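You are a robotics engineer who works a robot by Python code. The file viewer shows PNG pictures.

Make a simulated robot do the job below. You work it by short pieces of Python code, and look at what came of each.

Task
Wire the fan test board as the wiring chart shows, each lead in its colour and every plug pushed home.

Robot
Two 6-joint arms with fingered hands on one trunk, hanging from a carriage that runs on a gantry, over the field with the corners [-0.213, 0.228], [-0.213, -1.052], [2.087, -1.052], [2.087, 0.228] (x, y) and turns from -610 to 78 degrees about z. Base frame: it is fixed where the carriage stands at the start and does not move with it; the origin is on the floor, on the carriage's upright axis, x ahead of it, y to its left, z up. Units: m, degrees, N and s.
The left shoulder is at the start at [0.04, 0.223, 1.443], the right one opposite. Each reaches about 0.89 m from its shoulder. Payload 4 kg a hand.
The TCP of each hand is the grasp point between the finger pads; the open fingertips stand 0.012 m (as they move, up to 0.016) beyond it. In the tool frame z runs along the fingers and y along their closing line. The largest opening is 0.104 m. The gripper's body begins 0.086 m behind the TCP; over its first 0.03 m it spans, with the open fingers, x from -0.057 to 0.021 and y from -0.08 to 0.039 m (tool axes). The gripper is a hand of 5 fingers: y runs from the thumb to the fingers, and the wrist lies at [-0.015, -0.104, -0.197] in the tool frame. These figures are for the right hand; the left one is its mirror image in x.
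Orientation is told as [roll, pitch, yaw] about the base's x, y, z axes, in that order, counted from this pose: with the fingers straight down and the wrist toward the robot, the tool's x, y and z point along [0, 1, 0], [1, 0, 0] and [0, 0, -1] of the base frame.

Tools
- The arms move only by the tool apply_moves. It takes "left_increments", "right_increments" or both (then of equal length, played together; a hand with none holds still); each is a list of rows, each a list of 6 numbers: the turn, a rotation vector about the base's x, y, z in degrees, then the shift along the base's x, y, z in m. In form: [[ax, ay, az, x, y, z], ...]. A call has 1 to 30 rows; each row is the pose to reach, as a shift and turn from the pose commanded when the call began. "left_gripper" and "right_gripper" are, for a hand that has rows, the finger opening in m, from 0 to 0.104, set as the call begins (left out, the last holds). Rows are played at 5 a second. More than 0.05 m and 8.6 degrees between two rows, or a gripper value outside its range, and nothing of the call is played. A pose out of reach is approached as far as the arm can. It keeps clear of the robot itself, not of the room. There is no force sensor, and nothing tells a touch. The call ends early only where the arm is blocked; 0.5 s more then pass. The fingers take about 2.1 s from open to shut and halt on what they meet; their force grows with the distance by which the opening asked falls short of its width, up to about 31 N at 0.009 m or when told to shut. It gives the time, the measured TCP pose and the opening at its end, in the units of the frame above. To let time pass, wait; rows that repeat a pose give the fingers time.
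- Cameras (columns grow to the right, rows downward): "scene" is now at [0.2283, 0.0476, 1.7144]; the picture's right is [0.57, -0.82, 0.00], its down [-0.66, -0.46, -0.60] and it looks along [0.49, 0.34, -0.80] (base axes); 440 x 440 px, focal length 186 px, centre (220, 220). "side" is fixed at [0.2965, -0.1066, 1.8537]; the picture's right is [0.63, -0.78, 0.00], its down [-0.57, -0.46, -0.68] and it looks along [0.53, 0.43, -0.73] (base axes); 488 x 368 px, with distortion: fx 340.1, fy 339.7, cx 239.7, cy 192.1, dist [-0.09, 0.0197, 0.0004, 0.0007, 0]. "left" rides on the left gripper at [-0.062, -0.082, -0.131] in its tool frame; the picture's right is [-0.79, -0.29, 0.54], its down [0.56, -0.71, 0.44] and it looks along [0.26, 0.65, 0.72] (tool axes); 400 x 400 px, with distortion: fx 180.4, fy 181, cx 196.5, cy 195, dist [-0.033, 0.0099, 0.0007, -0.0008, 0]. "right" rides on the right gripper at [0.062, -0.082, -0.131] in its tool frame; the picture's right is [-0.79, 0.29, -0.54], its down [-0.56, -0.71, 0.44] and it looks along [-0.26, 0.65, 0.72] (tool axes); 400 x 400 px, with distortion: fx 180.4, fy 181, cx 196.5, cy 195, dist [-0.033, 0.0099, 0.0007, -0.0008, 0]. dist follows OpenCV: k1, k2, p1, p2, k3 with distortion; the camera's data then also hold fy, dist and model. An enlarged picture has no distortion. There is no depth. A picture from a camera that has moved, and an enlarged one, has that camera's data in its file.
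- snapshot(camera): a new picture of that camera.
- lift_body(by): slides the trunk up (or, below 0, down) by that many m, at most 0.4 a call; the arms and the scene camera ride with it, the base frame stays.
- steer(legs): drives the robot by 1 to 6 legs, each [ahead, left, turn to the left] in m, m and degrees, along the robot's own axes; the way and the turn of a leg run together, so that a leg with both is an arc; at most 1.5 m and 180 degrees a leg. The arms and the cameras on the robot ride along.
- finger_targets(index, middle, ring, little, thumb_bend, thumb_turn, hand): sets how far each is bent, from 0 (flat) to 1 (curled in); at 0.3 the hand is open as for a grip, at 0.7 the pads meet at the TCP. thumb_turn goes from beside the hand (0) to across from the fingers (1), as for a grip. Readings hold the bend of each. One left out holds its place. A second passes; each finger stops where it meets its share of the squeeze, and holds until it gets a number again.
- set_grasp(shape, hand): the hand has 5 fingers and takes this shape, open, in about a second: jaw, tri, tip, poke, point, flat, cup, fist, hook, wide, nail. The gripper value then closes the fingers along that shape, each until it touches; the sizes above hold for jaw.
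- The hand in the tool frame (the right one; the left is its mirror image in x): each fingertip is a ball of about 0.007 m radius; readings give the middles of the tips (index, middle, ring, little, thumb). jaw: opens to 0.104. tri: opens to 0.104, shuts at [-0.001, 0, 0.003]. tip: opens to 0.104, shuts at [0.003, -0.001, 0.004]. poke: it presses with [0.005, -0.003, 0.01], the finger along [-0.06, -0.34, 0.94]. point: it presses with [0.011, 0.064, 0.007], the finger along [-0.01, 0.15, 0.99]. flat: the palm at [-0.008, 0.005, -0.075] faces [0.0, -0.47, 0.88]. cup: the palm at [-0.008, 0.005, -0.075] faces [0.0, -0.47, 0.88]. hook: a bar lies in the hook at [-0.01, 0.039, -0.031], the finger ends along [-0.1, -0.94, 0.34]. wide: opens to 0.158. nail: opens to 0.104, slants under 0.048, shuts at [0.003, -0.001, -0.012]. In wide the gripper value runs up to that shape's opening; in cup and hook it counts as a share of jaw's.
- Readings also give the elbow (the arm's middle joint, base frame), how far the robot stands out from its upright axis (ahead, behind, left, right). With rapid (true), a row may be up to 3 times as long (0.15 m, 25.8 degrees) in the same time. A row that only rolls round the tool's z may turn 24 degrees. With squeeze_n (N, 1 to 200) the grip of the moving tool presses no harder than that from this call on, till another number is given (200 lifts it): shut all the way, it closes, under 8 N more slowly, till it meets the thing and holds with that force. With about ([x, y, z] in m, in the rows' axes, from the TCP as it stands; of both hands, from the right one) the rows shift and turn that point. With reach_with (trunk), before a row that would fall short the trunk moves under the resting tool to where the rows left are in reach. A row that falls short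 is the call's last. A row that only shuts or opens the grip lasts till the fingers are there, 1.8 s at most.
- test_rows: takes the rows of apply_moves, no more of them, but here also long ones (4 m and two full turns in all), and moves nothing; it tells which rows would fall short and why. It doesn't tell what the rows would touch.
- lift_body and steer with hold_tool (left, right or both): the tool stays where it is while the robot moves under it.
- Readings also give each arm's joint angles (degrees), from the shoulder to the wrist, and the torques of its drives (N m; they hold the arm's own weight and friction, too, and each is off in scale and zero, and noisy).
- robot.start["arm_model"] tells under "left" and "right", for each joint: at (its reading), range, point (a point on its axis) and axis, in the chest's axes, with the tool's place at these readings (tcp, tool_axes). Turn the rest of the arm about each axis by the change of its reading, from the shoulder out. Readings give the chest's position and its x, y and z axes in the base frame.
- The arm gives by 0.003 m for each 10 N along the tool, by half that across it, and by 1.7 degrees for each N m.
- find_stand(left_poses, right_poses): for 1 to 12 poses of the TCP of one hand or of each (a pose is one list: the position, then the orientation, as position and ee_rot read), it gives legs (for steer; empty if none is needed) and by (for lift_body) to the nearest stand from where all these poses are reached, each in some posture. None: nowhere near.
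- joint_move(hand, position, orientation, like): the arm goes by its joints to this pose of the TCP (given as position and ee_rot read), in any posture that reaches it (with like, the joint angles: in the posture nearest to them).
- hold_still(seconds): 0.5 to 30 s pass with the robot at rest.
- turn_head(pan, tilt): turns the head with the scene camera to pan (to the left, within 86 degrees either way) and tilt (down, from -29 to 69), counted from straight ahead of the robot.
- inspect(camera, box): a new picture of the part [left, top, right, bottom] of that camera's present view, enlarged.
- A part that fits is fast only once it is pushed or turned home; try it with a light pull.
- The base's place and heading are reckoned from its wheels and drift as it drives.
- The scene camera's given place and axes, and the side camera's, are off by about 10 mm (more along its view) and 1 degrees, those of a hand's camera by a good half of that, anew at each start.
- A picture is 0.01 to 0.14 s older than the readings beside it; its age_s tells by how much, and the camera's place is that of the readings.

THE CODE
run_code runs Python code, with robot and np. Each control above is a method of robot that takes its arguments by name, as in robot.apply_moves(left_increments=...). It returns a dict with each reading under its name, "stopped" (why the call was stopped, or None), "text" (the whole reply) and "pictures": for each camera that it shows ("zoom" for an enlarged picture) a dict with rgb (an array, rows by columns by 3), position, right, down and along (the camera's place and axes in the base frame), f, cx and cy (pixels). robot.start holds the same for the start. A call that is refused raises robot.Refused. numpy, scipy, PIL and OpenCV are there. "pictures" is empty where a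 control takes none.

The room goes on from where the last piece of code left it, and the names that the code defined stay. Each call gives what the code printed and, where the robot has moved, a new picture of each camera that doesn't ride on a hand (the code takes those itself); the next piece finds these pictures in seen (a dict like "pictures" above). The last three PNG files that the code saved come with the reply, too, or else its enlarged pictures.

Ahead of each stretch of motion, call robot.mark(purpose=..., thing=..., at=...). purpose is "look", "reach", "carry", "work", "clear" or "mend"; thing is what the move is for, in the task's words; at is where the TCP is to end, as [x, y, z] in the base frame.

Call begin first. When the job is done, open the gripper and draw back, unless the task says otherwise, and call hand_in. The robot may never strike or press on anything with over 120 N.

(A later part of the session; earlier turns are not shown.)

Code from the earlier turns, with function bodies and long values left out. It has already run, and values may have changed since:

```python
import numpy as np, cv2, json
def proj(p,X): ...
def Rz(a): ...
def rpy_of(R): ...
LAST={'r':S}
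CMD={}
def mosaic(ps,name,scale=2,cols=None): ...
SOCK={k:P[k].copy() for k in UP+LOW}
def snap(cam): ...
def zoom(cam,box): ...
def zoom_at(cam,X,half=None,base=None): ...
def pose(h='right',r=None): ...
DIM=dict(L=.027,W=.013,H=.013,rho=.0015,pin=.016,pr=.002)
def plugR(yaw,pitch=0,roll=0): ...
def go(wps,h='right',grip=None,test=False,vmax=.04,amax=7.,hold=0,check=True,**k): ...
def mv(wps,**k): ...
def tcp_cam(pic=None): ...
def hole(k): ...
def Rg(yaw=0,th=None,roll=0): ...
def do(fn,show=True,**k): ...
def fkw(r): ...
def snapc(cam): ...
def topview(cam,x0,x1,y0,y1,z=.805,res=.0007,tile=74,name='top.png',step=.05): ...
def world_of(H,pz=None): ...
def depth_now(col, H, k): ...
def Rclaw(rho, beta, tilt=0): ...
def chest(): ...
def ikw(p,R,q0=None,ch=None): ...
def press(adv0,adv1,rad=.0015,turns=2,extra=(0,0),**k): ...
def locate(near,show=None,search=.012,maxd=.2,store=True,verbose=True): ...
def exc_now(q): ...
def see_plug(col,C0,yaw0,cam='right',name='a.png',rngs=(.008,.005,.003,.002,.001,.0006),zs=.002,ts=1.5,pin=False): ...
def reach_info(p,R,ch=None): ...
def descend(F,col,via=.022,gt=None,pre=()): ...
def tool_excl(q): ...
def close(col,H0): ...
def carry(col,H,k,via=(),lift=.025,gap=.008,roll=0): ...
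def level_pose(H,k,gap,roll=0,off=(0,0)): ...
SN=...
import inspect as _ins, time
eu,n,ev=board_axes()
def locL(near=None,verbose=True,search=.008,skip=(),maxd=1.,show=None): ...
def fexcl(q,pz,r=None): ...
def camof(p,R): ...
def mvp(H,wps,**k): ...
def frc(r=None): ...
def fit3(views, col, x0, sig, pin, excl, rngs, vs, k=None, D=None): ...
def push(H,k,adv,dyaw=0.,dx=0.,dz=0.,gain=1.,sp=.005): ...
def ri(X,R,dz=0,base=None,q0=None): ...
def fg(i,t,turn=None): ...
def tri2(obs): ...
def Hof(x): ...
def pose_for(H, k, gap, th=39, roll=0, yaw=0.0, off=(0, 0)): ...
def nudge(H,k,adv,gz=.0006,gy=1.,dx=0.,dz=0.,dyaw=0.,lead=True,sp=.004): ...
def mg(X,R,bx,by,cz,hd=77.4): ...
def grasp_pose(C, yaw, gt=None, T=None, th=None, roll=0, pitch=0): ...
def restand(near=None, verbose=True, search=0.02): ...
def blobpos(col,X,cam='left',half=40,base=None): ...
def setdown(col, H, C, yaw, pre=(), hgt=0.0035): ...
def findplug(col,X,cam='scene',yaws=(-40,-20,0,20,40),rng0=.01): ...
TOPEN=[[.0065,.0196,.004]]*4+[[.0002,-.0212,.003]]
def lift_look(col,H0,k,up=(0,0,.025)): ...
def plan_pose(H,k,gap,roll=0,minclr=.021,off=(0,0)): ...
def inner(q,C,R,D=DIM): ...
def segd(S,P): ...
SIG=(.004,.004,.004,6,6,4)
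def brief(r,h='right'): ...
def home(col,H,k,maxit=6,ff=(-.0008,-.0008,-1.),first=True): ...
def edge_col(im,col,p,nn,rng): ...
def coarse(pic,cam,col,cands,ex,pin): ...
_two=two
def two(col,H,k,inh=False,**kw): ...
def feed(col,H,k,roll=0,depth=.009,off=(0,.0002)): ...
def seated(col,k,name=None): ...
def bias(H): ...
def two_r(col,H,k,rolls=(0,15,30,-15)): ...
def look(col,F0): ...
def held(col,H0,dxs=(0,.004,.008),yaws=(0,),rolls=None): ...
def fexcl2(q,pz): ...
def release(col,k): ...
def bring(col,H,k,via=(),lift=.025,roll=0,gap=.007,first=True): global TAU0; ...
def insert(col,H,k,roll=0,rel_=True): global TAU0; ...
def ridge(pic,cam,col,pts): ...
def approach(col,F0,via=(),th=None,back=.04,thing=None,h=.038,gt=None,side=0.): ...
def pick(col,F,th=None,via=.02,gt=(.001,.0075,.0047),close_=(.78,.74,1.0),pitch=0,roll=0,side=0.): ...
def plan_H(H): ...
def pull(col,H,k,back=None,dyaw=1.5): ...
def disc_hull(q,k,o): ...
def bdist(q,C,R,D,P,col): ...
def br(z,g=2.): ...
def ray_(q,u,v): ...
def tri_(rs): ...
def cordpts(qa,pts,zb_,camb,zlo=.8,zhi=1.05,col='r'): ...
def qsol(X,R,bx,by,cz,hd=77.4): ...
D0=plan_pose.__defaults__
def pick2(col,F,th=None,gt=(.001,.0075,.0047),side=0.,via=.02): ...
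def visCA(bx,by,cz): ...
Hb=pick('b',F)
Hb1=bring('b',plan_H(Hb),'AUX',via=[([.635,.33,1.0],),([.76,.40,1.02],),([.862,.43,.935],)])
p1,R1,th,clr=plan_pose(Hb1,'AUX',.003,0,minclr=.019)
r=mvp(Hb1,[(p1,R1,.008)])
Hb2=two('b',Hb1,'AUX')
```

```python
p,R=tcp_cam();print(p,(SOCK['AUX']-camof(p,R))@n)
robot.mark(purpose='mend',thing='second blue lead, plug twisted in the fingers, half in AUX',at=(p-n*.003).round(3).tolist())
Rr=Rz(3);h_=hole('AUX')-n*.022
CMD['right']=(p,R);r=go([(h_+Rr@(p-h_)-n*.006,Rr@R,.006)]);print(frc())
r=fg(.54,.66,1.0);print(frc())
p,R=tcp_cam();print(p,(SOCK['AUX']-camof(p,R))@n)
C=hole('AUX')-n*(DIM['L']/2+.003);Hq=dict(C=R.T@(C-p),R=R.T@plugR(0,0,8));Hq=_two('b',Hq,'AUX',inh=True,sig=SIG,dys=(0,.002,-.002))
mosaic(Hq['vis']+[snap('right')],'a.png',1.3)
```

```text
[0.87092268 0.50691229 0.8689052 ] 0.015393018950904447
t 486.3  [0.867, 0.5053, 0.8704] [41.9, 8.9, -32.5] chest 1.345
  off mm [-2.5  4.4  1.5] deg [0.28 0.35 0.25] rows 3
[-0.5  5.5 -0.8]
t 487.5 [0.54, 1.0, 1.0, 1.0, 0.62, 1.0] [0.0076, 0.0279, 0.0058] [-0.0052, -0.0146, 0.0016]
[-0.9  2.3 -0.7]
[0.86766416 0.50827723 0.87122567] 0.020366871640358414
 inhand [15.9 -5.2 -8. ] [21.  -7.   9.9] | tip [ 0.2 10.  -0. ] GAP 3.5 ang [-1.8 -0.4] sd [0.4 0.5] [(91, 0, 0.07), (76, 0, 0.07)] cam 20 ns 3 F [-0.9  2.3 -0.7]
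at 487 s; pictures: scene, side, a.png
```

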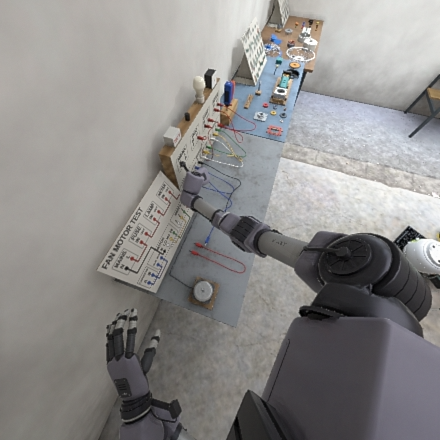

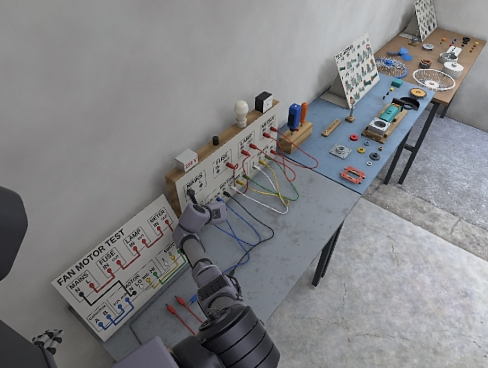

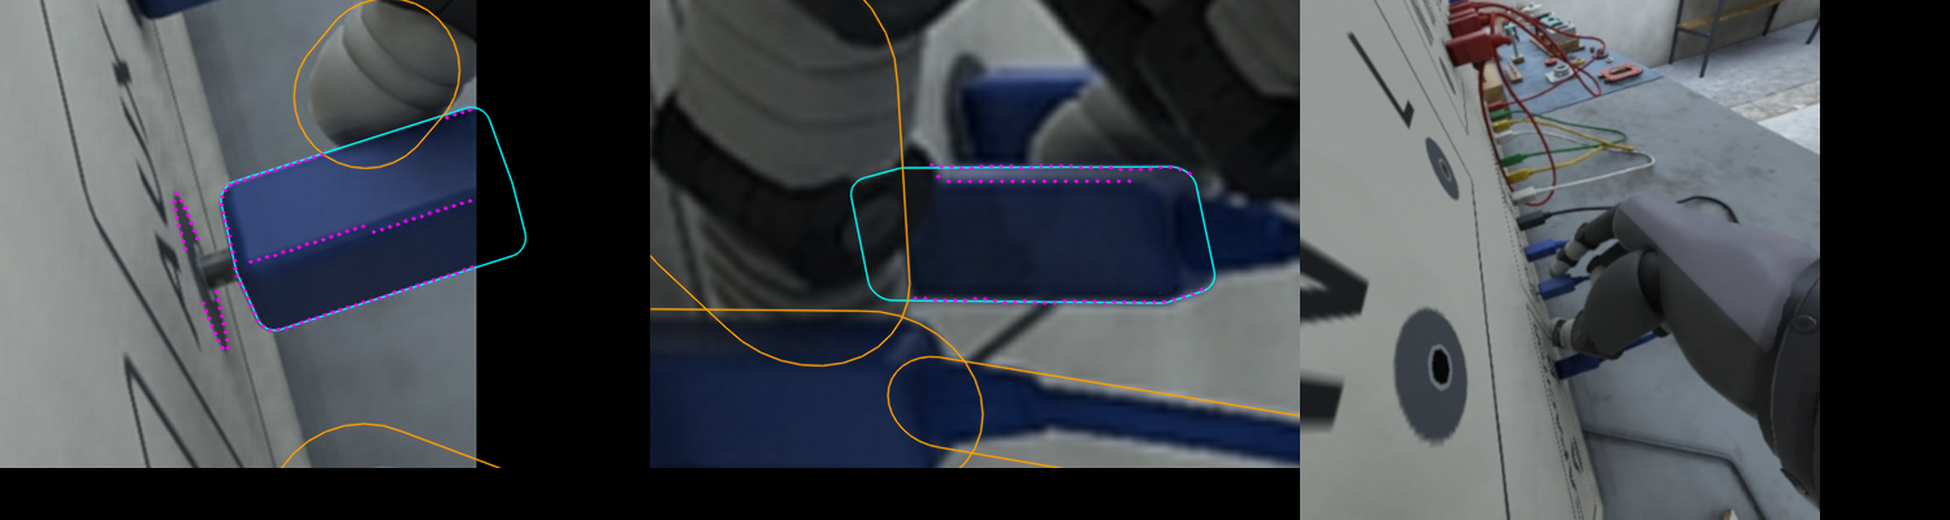

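```python
Hn=Hof(np.array([.0055,.0035,-.0078,4,-2,0]));p1,R1,th,clr=plan_pose(Hn,'AUX',-.010);print(p1,th,clr,rpy_of(R1))
robot.mark(purpose='mend',thing='second blue lead, grip the plug in AUX afresh',at=p1.round(3).tolist())
p,R=Hq['pz'];r=mvp(Hq,[(p+[.003,-.005,0],Rz(3)@R,.008),(p1,R1,.01)]);TAU0=r['right_joint torques']
p,R=tcp_cam();C=hole('AUX')-n*(DIM['L']/2+.0035);Hq=dict(C=R.T@(C-p),R=R.T@plugR(0,0,8));Hq=_two('b',Hq,'AUX',inh=True,sig=SIG);print(r['right_bend'],r['right_fingertips'][0],r['right_fingertips'][4])
mosaic(Hq['vis']+[snap('right')],'a.png',1.3)
```

```text
[0.87658934 0.49583193 0.87130321] 38.0 0.03327336051817174 [ 37.28061541   7.96069241 -14.30841979]
t 489.1  [0.8763, 0.4941, 0.8699] [37.2, 7.5, -14.4] chest 1.347
  off mm [ 0.9 -2.4 -1.4] deg [-0.19 -0.43 -0.14] rows 5
 inhand [ 4.7  4.  -7.1] [ 3.  -1.5  7.7] | tip [0.1 9.9 0.1] GAP 3.6 ang [-1.1  0.5] sd [0.4 0.5] [(93, 0, 0.03), (49, 0, 0.1)] cam 45 ns 2 F [0. 0. 0.]
[0.54, 1.0, 1.0, 1.0, 0.63, 1.0] [0.0081, 0.0286, 0.0043] [0.0007, -0.0082, 0.0017]
at 489 s; pictures: scene, side, a.png
```

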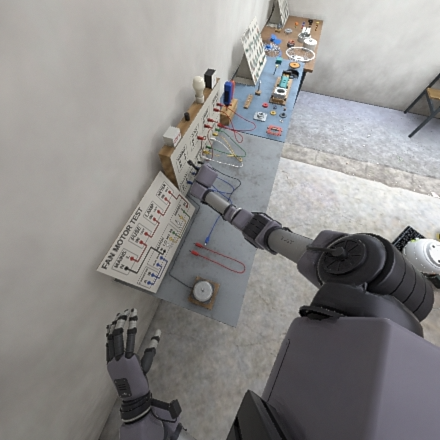

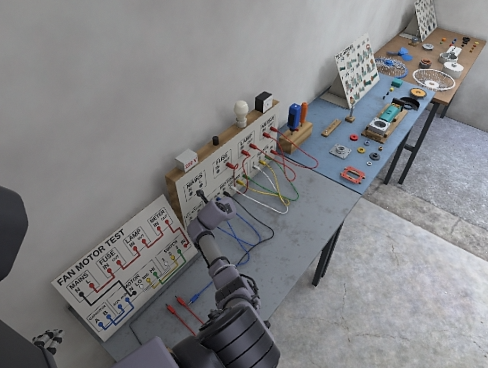

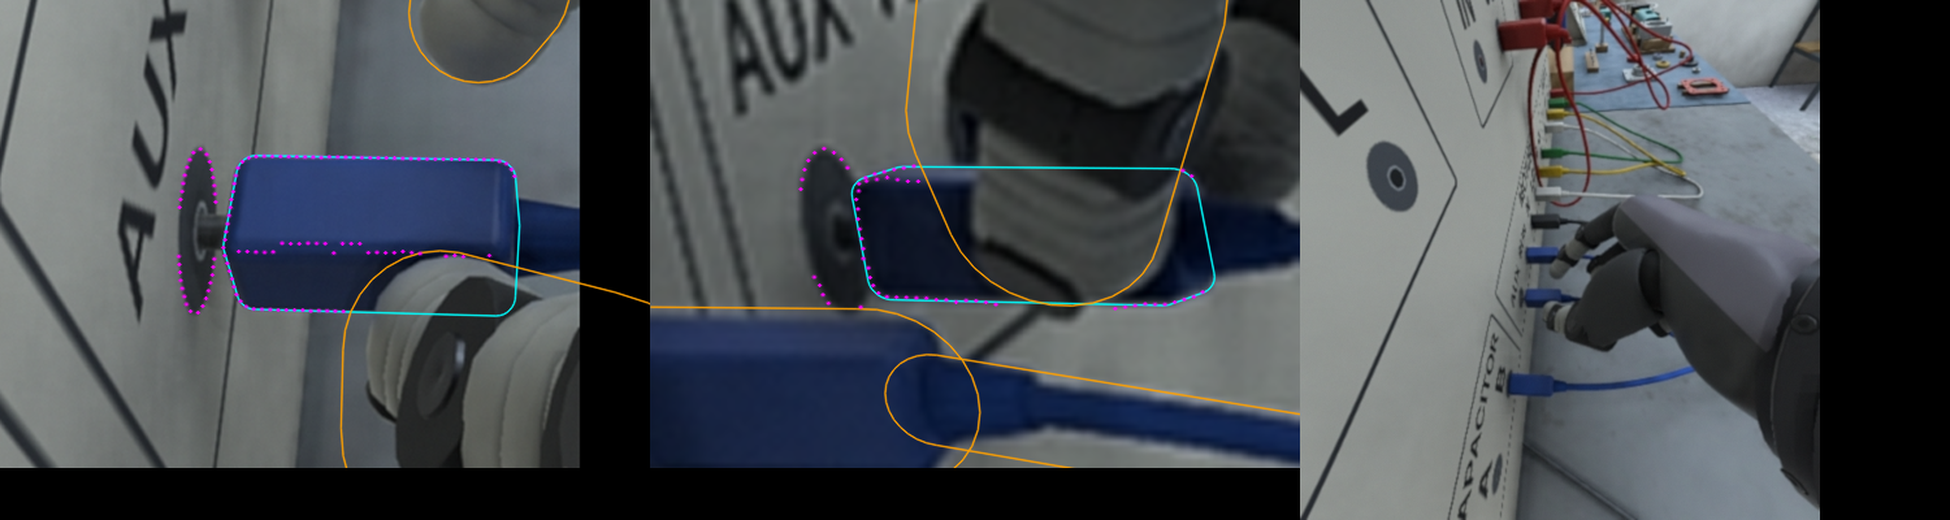

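```python
r=fg(.78,.74,1.0);Hq=two('b',Hq,'AUX',inh=True,sig=SIG)
robot.mark(purpose='work',thing='second blue lead, push plug home in %s'%SN['AUX'],at=(Hq['pz'][0]+n*.005).round(3).tolist())
Hx=home('b',Hq,'AUX');V=list(Hx['vis'])
if Hx['gap']<.0007:
    if frc()[1]<8: r=nudge(Hx,'AUX',.003,gy=0,gz=0,lead=False,sp=.003);Hx=two('b',Hx,'AUX',inh=True,sig=SIG);V=list(Hx['vis'])
    Hx=pull('b',Hx,'AUX');V+=Hx['vis']
mosaic(V,'a.png',.9,4)
```

```text
t 490.3 [0.63, 1.0, 1.0, 1.0, 0.71, 1.0] [0.007, 0.0171, 0.0026] [0.0008, -0.002, 0.0009]
 inhand [ 7.   2.7 -6.4] [ 6.6 -2.9  3.2] | tip [-0.3  9.9  0. ] GAP 3.6 ang [ 2.5 -0.8] sd [0.6 0.6] [(68, 0, 0.03), (49, 0, 0.09)] cam 43 ns 2 F [ 0.  -4.1  2.1]
t 491.8  [0.8775, 0.4964, 0.867] [37.0, 7.7, -18.3] chest 1.346
  off mm [  5.3 -10.7  -2. ] deg [-0.43  0.26 -0.45] rows 5
 inhand [ 2.9  1.  -5.9] [ 4.7 -0.6 -8.8] | tip [ 0.4 10.8  0.1] GAP 2.7 ang [-3.2  1.1] sd [0.5 0.6] [(61, 0, 0.05), (34, 0, 0.11)] cam 36 ns 2 F [-3.4  6.5  0.2]
t 492.7  [0.8779, 0.5013, 0.8678] [37.0, 7.8, -15.8] chest 1.346
  off mm [-0.8 -2.  -2. ] deg [ 0.01  0.18 -0.13] rows 3
 inhand [ 3.7 -1.1 -4.9] [ 2.3 -1.3 -7.7] | tip [ 0.5 12.6  0. ] GAP 0.9 ang [-3.2  0.5] sd [0.5 0.6] [(60, 0, 0.03), (32, 0, 0.11)] cam 35 ns 2 F [-5.   1.6  3.8]
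t 493.7  [0.8786, 0.5029, 0.8678] [36.7, 7.9, -13.1] chest 1.347
  off mm [ 0.3 -3.1 -0.9] deg [-0.33  0.1   0.15] rows 3
 inhand [ 3.3 -1.1 -4.8] [ 0.4 -2.7 -4.1] | tip [ 0.4 13.4 -0.3] GAP 0.1 ang [-2.5 -0.9] sd [0.5 0.7] [(48, 0, 0.04), (35, 0, 0.22)] cam 37 ns 2 F [-4.9  0.7  5.8]
t 494.6  [0.8793, 0.5026, 0.8675] [36.6, 7.9, -13.2] chest 1.347
  off mm [ 2.  -4.8 -1.1] deg [-0.44 -0.01  0.03] rows 3
 inhand [ 2.6 -2.  -4.3] [ 1.8 -2.6 -4. ] | tip [ 0.2 13.6 -0.3] GAP -0.1 ang [-1.1 -1.1] sd [0.4 0.6] [(47, 0, 0.04), (37, 0, 0.18)] cam 36 ns 2 F [-1.9  7.9  1.4]
t 496.2  [0.8797, 0.5005, 0.8686] [36.9, 7.9, -11.5] chest 1.345
  off mm [ 0.2  5.1 -0.2] deg [ 0.1  -0.02  0.13] rows 4
 inhand [ 2.9 -0.3 -5.4] [-1.1 -5.2 -2.9] | tip [ 0.4 13.3 -0.8] GAP 0.2 ang [-2.1 -3.5] sd [0.5 0.6] [(53, 0, 0.05), (38, 0, 0.1)] cam 42 ns 2 F [-4.8 -3.7  8.8]
at 496 s; pictures: scene, side, a.png
```

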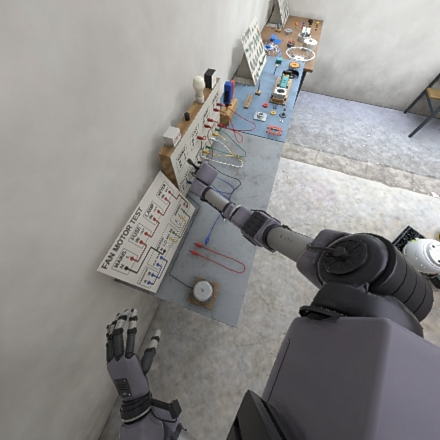

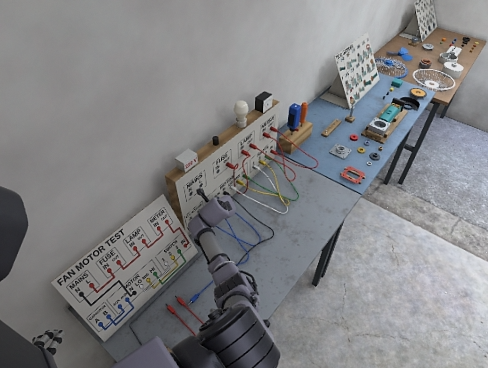

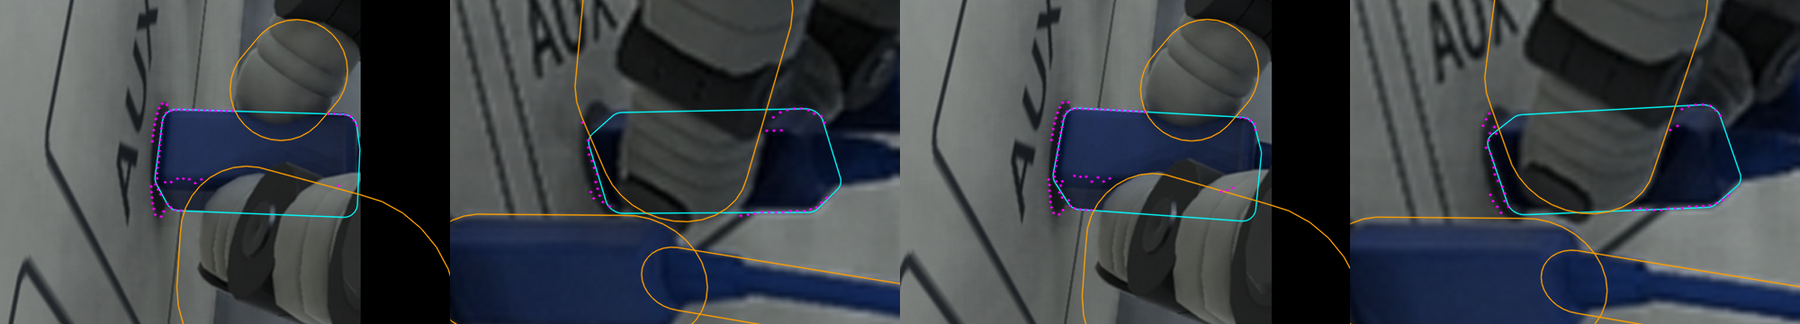

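```python
release('b','AUX')
Fb1=findplug('b',[.586,.329],'scene',yaws=(75,90))
print([mg(np.array([.593,.33,.812])-Rg(88,t)[:,2]*h,Rg(88,t),.19,.013,1.346) for t in(36,33) for h in(0,.05)])
F=approach('b',Fb1,via=[],thing='second blue lead, second plug') if 0 else None
pg,Rn=grasp_pose(Fb1['C'],Fb1['x'][3],T=TOPEN);pa=pg-Rn[:,2]*.038;p,R=tcp_cam()
wps=[(p-R[:,2]*.04+[.002,0,.003],R,.02),(np.array([.79,.40,.92]),Rg(25),.04),(pa-Rn[:,2]*.02+[0,0,.01],Rn,.04),(pa,Rn,.02)]
robot.mark(purpose='reach',thing='second blue lead, second plug',at=pg.round(3).tolist())
r=mv(wps);x=Fb1['x'].copy();x[4:]=0;F=look('b',dict(C=Fb1['C'],x=x));print(r['right_bend'],r['right_fingertips'][0],r['right_fingertips'][4])
S=seated('b','AUX')
mosaic([F['vis'][0],S['vis'][0],snap('right')],'a.png',1.3)
```

```text
t 498.0 [0.6, 1.0, 1.0, 1.0, 0.63, 1.0] [0.0072, 0.0216, 0.004] [0.0002, -0.0182, 0.004]
found [0.5903 0.3291 0.8065] [88.2  0.1 -3.2] [(78, 0, 0.21)]
[44, 40, 42, 38]
t 502.1  [0.6234, 0.3258, 0.845] [35.1, 7.8, 77.7] chest 1.346
  off mm [ 0.5 -1.7  1.7] deg [-0.24 -0.15  0.04] rows 18
plug [0.5879 0.331  0.8059] [88.4 -0.1 -0.7] [(119, 0, 0.02)]
[0.6, 1.0, 1.0, 1.0, 0.63, 1.0] [0.0072, 0.0216, 0.004] [0.0002, -0.0182, 0.004]
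AUX seated gap 0.48 [-0.1 -0.7  1.5] [(104, 0, 0.02)]
at 502 s; pictures: scene, side, a.png
```

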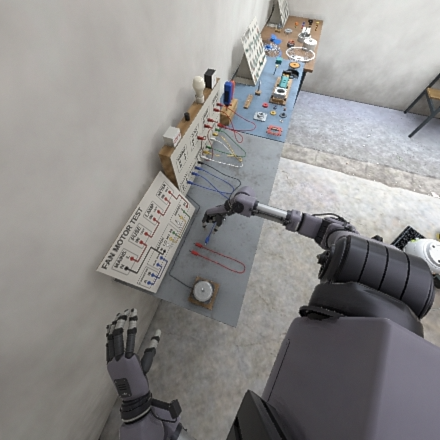

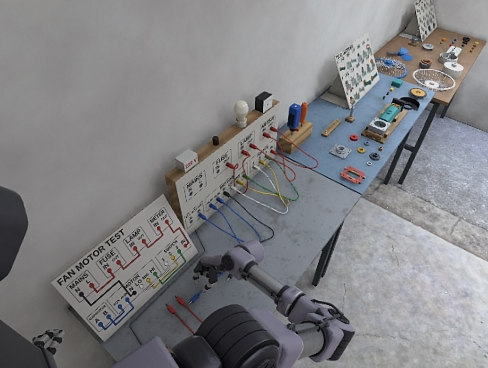

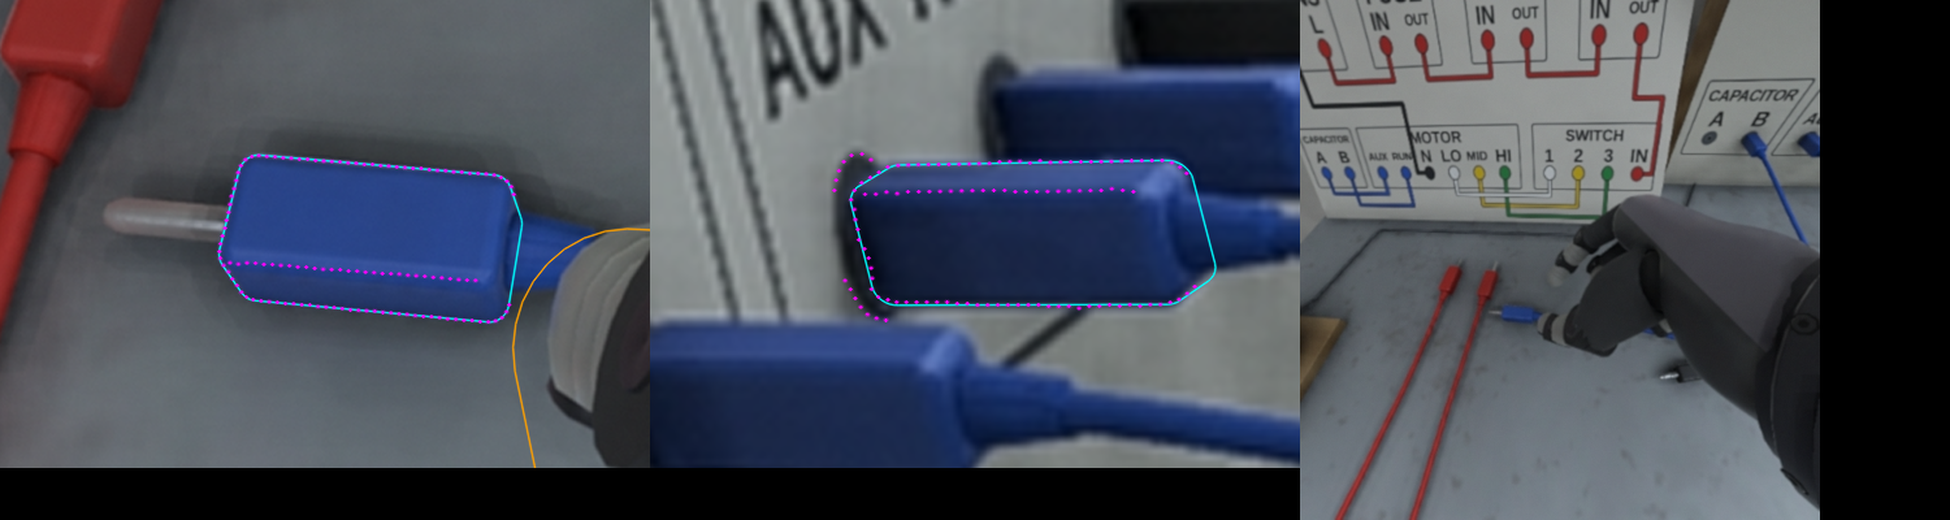

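```python
F['C'][2]=max(F['C'][2],.8058)
Hb=pick('b',F,close_=(.79,.73,1.0))
mosaic([Hb['vis'][0],snap('right'),br(zoom_at('scene',np.array([.73,.30,.81])),1.2)],'a.png',1.3)
```

```text
t 503.6  [0.5989, 0.3268, 0.8099] [35.6, 7.2, 77.7] chest 1.346
  off mm [ 0.3 -0.8 -2.6] deg [ 0.45  0.21 -0.2 ] rows 5
open [ 1.7  5.6 -6. ] [ 0.2  0.6 -0.7] [(118, 42, 0.03)]
t 504.9 [0.62, 1.0, 1.0, 1.0, 0.7, 1.0] [0.0075, 0.0159, 0.0054] [0.0016, -0.0056, 0.0041]
held [ 4.9  4.6 -7. ] [ 8.   1.3 -2. ] [(65, 44, 0.02)]
at 505 s; pictures: scene, side, a.png
```

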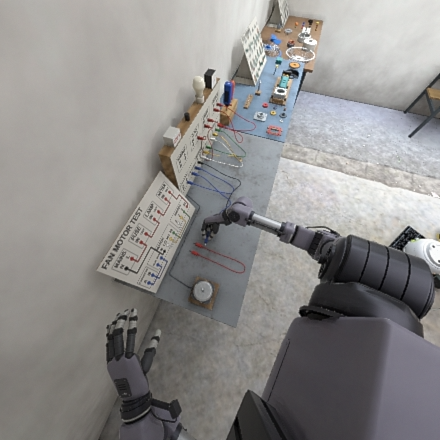

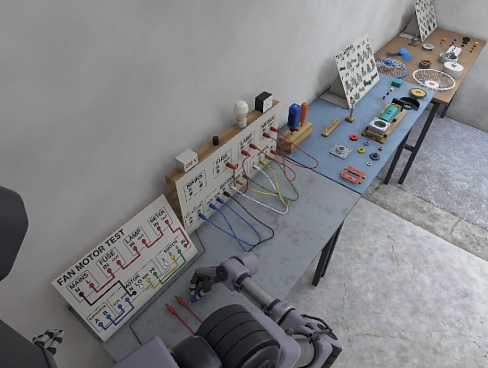

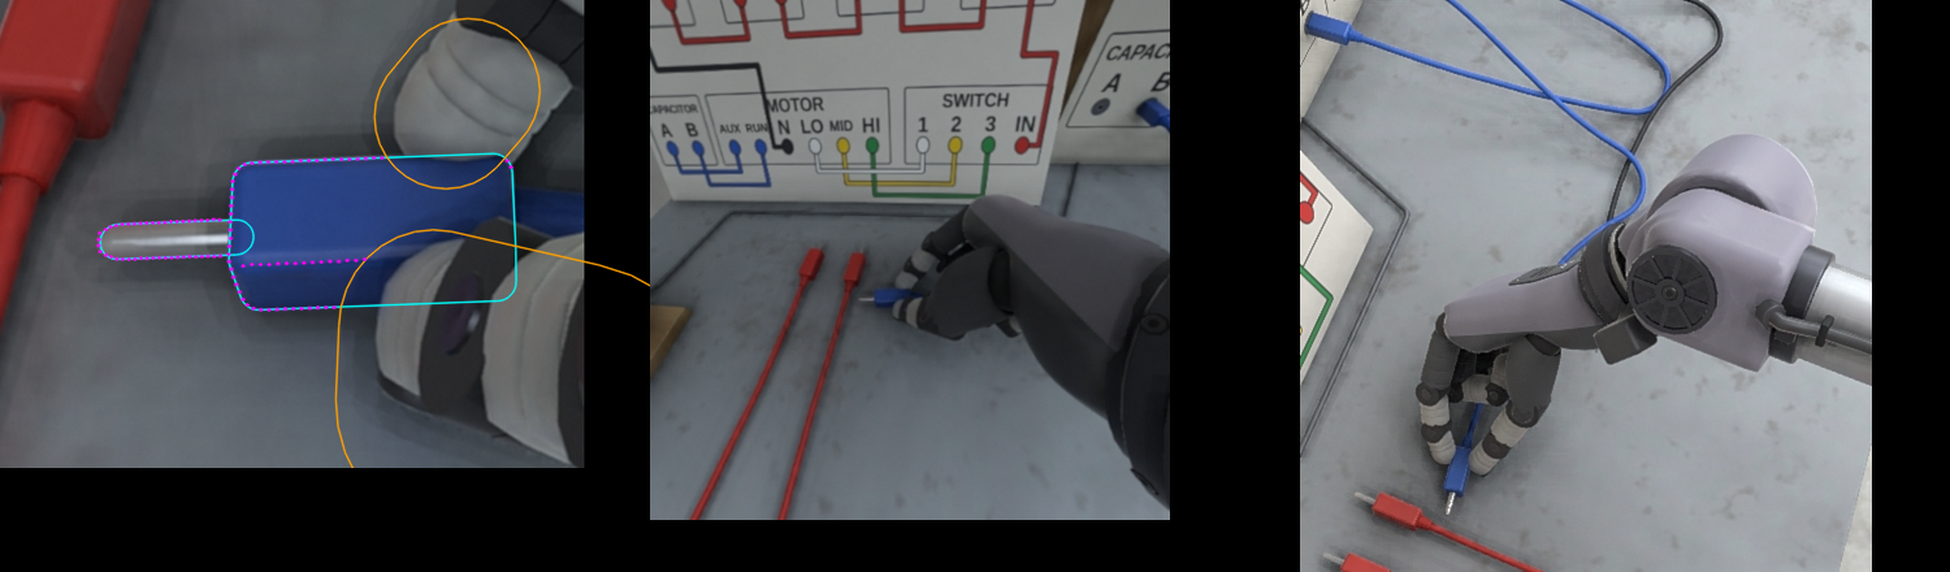

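```python
_fexcl2=fexcl2
def chart_hull(q):
    P_=np.array([[x,y,.8005+(y-.4475)*1.732+.003] for x in(.66,.7285) for y in(.4475,.56)]);uv=proj(q,P_);return uv[cv2.convexHull((uv*64).astype('float32'),returnPoints=False).ravel()]
def fexcl2(q,pz):
    ex=_fexcl2(q,pz)
    if np.linalg.norm(q['position']-pz[0])>.25 and pz[0][2]<.9 and pz[0][0]<.80: ex=list(ex)+[chart_hull(q)]
    return ex
Hb1=bring('b',plan_H(Hb),'CA',via=[([.625,.36,.885],Rg(62)),([.70,.415,.90],Rg(25))])
mosaic(Hb1['vis']+[snap('right')],'a.png',1.3)
```

```text
th 36.75 clr 25 [ 36.   8. -18.]
t 509.1  [0.7695, 0.4795, 0.8658] [35.7, 8.1, -18.5] chest 1.345
  off mm [-2.7  0.6 -4.4] deg [-0.2   0.45 -0.02] rows 19
held [ 5.1  4.3 -9.2] [12.3  2.7 -3.7] [(68, 46, 0.03)]
 inhand [ 4.4  3.9 -7.7] [11.2  0.6 -4. ] | tip [-5.  -5.5 -3.6] GAP 19.0 ang [3.1 1.3] sd [0.4 0.7] [(68, 45, 0.04), (42, 3, 0.1)] cam 50 ns 3 F [0. 0. 0.]
at 509 s; pictures: scene, side, a.png
```

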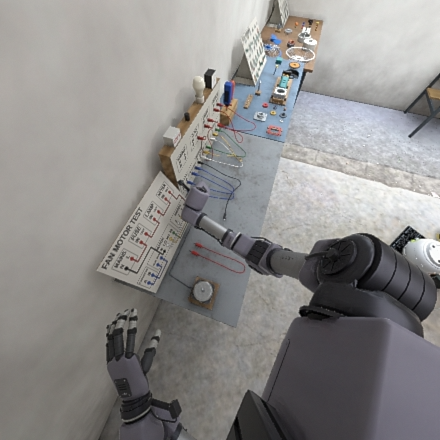

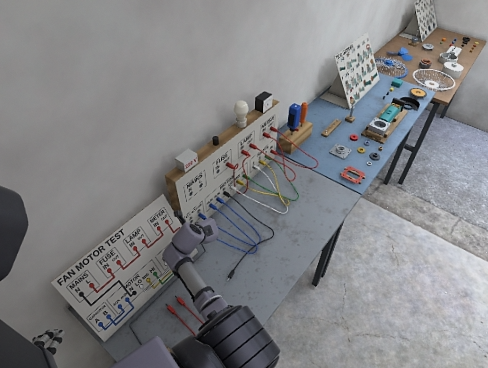

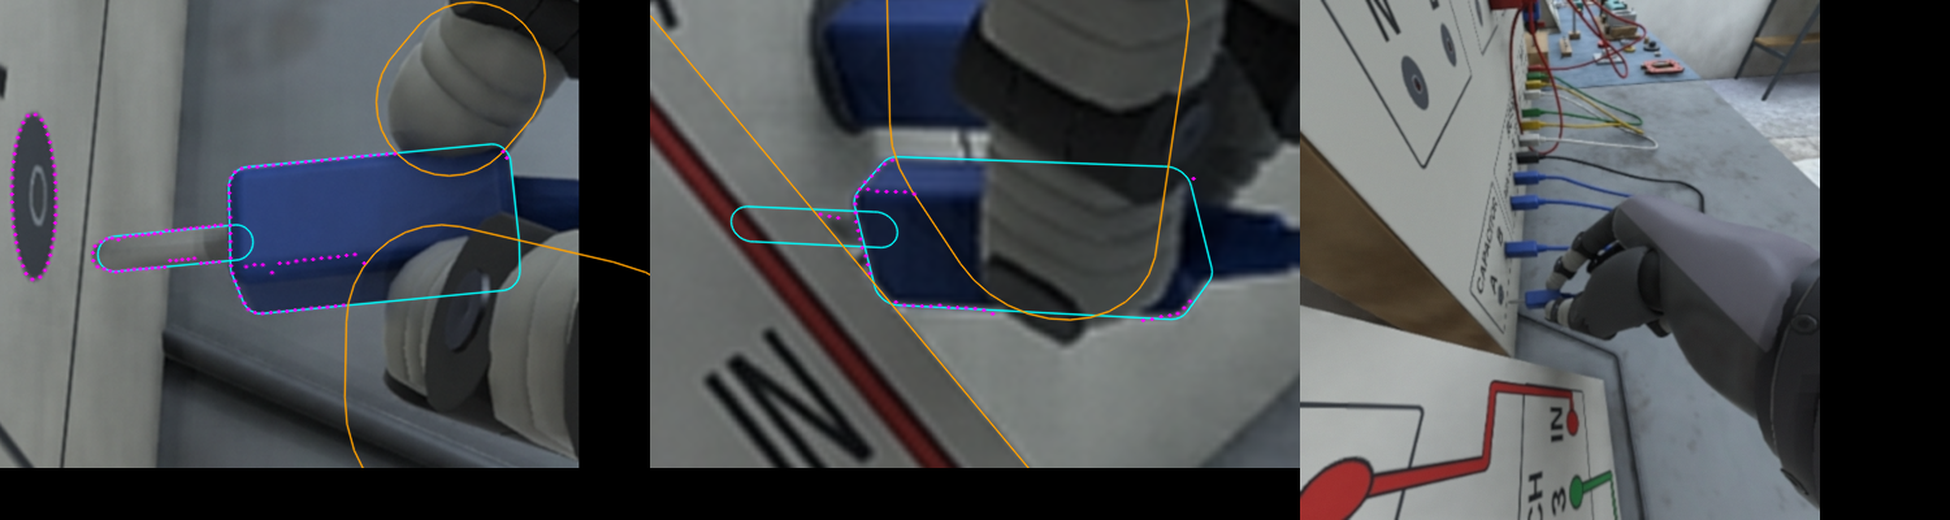

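```python
p1,R1,th,clr=plan_pose(Hb1,'CA',.004,0);print(th,clr)
r=mvp(Hb1,[(p1,R1,.008)]);TAU0=r['right_joint torques'];Hb2=two('b',Hb1,'CA');print(r['right_bend'],Hb2['W']['off']*1000)
mosaic(Hb2['vis']+[snap('right')],'a.png',1.3)
```

```text
38.5 0.025020793646129354
t 510.0  [0.7743, 0.479, 0.8675] [37.6, 8.1, -21.4] chest 1.345
  off mm [ 2.2 -3.8 -2.1] deg [-0.15  0.11  0.04] rows 3
 inhand [ 4.4  3.8 -7.5] [11.3  0.7 -4.4] | tip [ 0.7 -4.8  0.8] GAP 18.3 ang [0.2 3.2] sd [0.4 0.6] [(67, 45, 0.03), (42, 15, 0.09)] cam 50 ns 3 F [0. 0. 0.]
[0.63, 1.0, 1.0, 1.0, 0.7, 1.0] [[-0.05804339 -0.02854865 -0.02622173]
 [ 0.00665505 -0.026098   -0.01003351]]
at 510 s; pictures: scene, side, a.png
```

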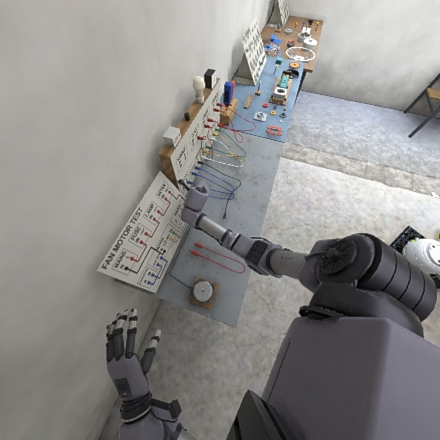

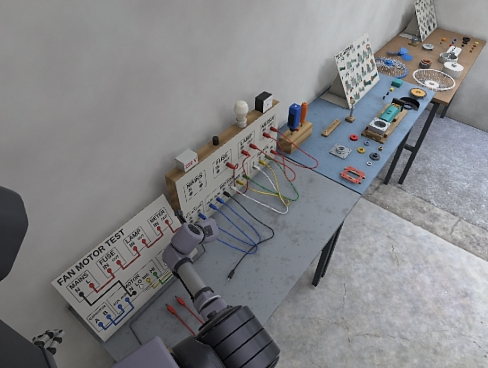

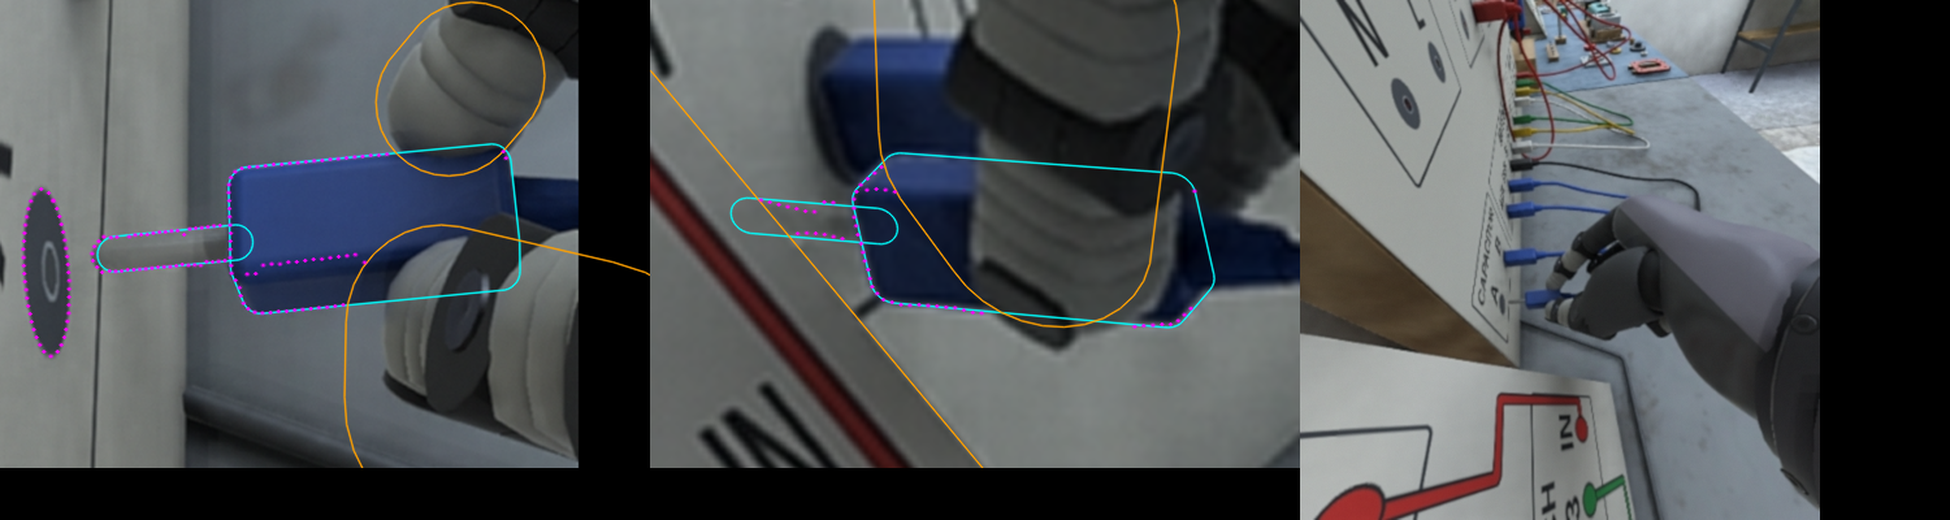

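```python
plan_pose.__defaults__=(0,.016,(0,0))
try: Hx,ok=insert('b',Hb2,'CA',rel_=False);print(ok,LAST['r']['right_bend'])
finally: plan_pose.__defaults__=D0
```

```text
t 511.6  [0.7732, 0.4936, 0.8688] [34.6, 7.5, -22.2] chest 1.345
  off mm [ 1.  -2.6 -2.9] deg [-0.19  0.07 -0.29] rows 6
 inhand [ 4.5  3.  -7. ] [12.   1.3 -4.9] | tip [-0.   6.4  0.1] GAP 7.1 ang [0.4 0.8] sd [0.6 0.6] [(70, 0, 0.03), (17, 0, 0.31)] cam 30 ns 3 F [-1.4  1.7  1.2]
t 513.0  [0.7719, 0.5047, 0.8694] [34.4, 7.4, -23.2] chest 1.346
  off mm [ 1.1 -2.5 -1. ] deg [-0.41  0.16  0.46] rows 5
 inhand [ 5.   3.2 -6.9] [20.1  1.9 -1.7] | tip [-2.3 16.9  0.3] GAP -3.6 ang [7.7 1.1] sd [3.1 1.1] [(8, 0, 0.03), (24, 0, 0.08)] cam 15 ns 0 F [-0.9  2.8  0.7]
t 514.0  [0.7719, 0.5061, 0.8713] [34.4, 7.2, -23.3] chest 1.346
  off mm [-1.  -2.2  0.5] deg [-0.19 -0.05 -0.25] rows 3
 inhand [ 3.6  5.1 -7.1] [26.2  1.2  0.1] | tip [-4.7 19.6  0.1] GAP -6.5 ang [13.5  0.5] sd [1.3 0.9] [(20, 0, 0.03), (14, 0, 0.16)] cam 13 ns 0 F [-0.6  6.5 -1. ]
t 515.3  [0.7728, 0.5039, 0.8711] [34.9, 7.6, -22.0] chest 1.345
  off mm [-2.3  6.5 -0.4] deg [ 0.44  0.08 -0.29] rows 4
 inhand [ 5.4  6.1 -9.8] [26.3  5.   2. ] | tip [-4.6 17.1  1.4] GAP -4.1 ang [15.   4.7] sd [3.2 1.2] [(10, 0, 0.08), (23, 0, 0.1)] cam 20 ns 0 F [-1.  -3.3  2.3]
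True [0.66, 1.0, 1.0, 1.0, 0.71, 1.0]
at 515 s; pictures: scene, side, a.png
```

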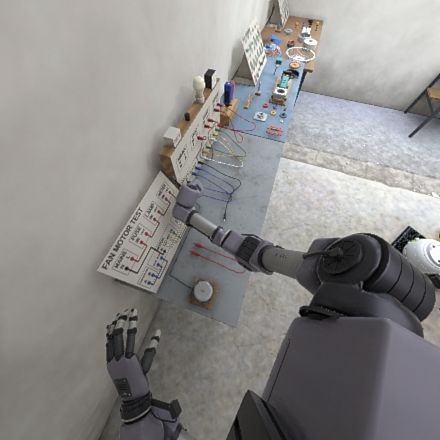

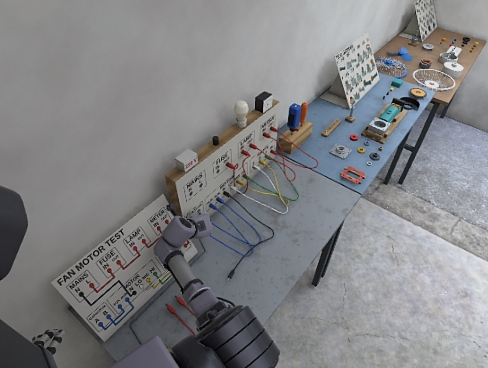

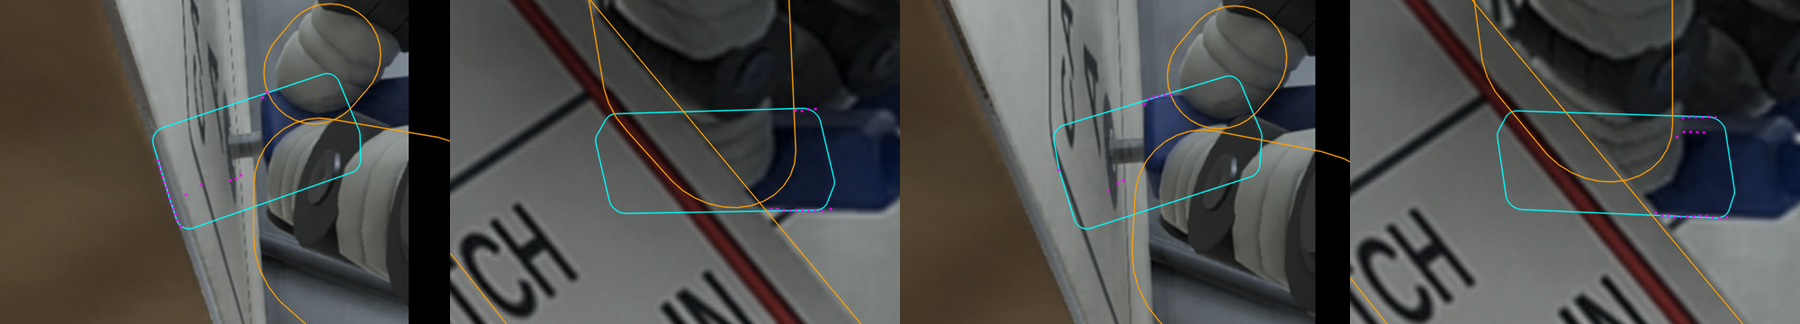

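```python
p,R=tcp_cam()
robot.mark(purpose='mend',thing='second blue lead, plug slid in the fingers, half in CAPACITOR A',at=(p-n*.011).round(3).tolist())
r=fg(.58,.65,1.0);print(frc())
p,R=tcp_cam();C=hole('CA')-n*(DIM['L']/2+.005)
z=zoom('right',[148,199,215,266]);zl=zoom_at('left',C)
Hn=Hof(np.array([.0052,.0032,-.0078,5,-2,0]));p1,R1,th,clr=plan_pose(Hn,'CA',-.0085);print(p,p1,th,clr)
mosaic([br(z,1.4),br(zl,1.4),snap('right')],'a.png',1.5)
```

```text
t 516.3 [0.57, 1.0, 1.0, 1.0, 0.64, 1.0] [0.0078, 0.0241, 0.004] [-0.0002, -0.0148, 0.0028]
[ 0.4  2.  -0.5]
[0.77525205 0.50089102 0.87202914] [0.77375189 0.49470688 0.87131499] 38.0 0.031622913224850384
at 516 s; pictures: scene, side, a.png
```

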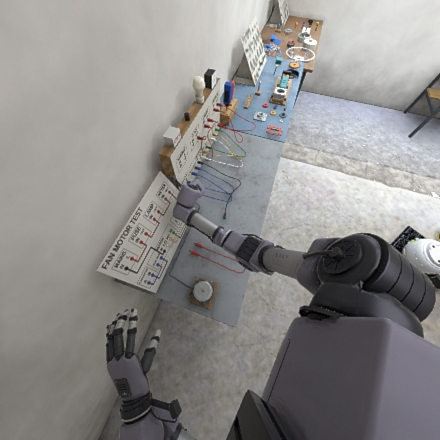

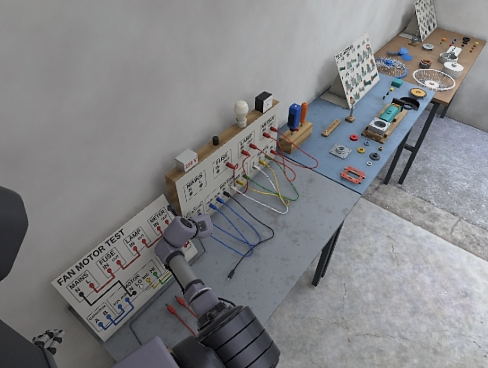

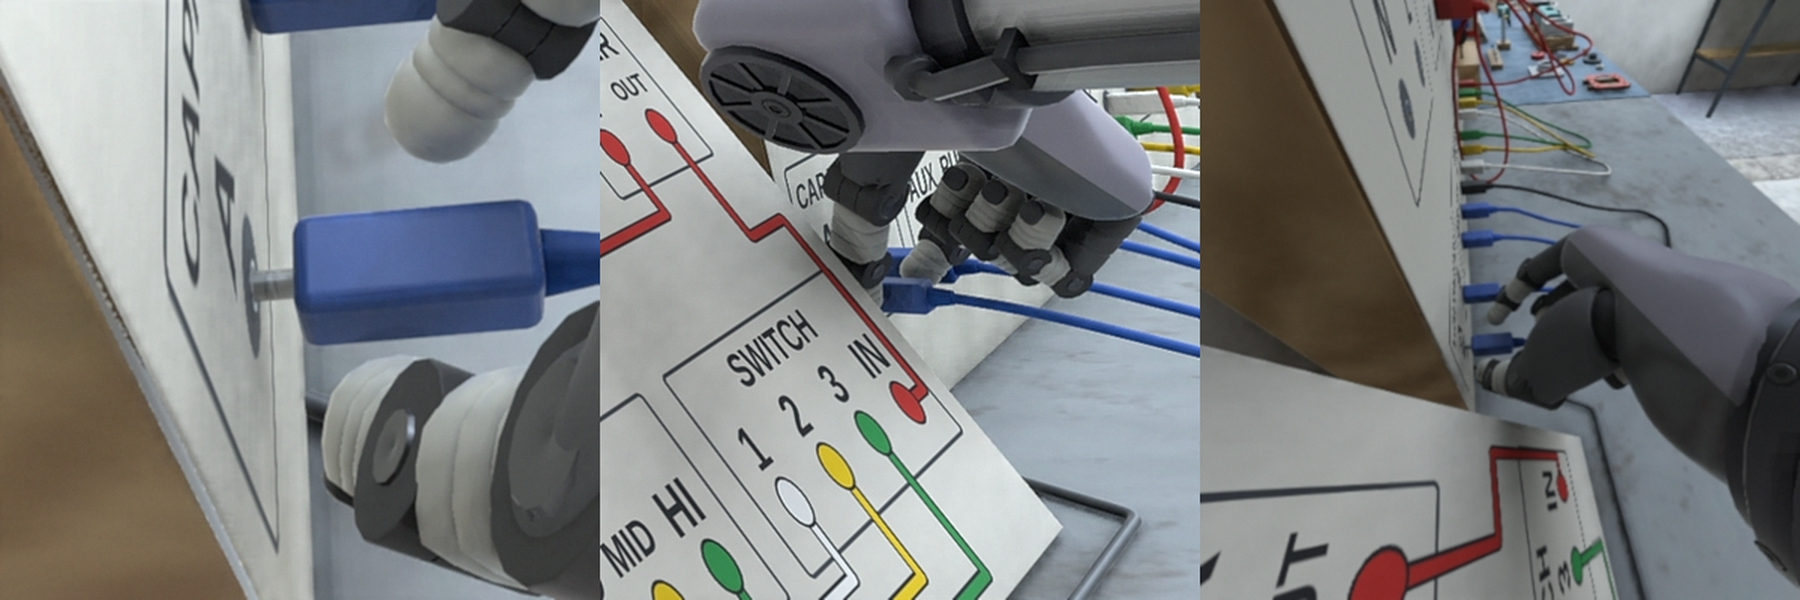

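```python
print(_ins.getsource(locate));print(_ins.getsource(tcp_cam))
o=locate(SOCK['CA'],search=.012,verbose=True,store=False)
p,R=tcp_cam();print(p,pose()[0]);C=hole('CA')-n*(DIM['L']/2+.0045);Hq=dict(C=R.T@(C-p),R=R.T@plugR(0,0,-4));Hq=_two('b',Hq,'CA',inh=True,sig=SIG,dys=(0,.002,-.002))
mosaic(Hq['vis']+[snap('right')],'a.png',1.3)
```

```text
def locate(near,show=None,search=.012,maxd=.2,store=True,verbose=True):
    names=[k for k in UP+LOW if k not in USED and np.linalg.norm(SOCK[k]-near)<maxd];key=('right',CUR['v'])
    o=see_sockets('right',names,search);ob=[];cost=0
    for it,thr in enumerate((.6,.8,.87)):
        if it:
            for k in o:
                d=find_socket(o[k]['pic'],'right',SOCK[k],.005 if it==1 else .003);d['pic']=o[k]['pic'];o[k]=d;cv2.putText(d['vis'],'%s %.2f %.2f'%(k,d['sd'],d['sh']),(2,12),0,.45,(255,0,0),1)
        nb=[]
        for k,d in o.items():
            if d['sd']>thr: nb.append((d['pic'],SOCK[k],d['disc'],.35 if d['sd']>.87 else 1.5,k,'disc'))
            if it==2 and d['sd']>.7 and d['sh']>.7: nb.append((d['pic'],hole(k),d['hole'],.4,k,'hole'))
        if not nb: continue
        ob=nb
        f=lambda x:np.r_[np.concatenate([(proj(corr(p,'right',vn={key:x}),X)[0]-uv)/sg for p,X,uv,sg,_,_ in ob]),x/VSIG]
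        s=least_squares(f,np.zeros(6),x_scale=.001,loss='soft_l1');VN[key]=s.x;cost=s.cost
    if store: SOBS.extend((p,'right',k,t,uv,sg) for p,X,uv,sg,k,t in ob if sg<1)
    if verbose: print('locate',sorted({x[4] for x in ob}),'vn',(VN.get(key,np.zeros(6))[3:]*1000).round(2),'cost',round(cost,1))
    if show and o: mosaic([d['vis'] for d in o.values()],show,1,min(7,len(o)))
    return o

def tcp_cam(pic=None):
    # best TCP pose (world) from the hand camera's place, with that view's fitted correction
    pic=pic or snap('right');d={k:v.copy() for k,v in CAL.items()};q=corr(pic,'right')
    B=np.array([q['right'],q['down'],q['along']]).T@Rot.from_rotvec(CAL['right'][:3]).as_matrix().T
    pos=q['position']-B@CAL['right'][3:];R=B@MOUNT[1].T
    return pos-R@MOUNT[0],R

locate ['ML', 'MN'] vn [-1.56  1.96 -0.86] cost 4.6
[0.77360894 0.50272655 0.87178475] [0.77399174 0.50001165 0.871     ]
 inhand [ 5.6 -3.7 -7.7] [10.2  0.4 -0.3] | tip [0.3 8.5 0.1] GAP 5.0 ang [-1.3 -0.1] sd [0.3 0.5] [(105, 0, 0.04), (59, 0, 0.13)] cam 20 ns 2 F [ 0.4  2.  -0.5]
at 516 s; pictures: a.png
```

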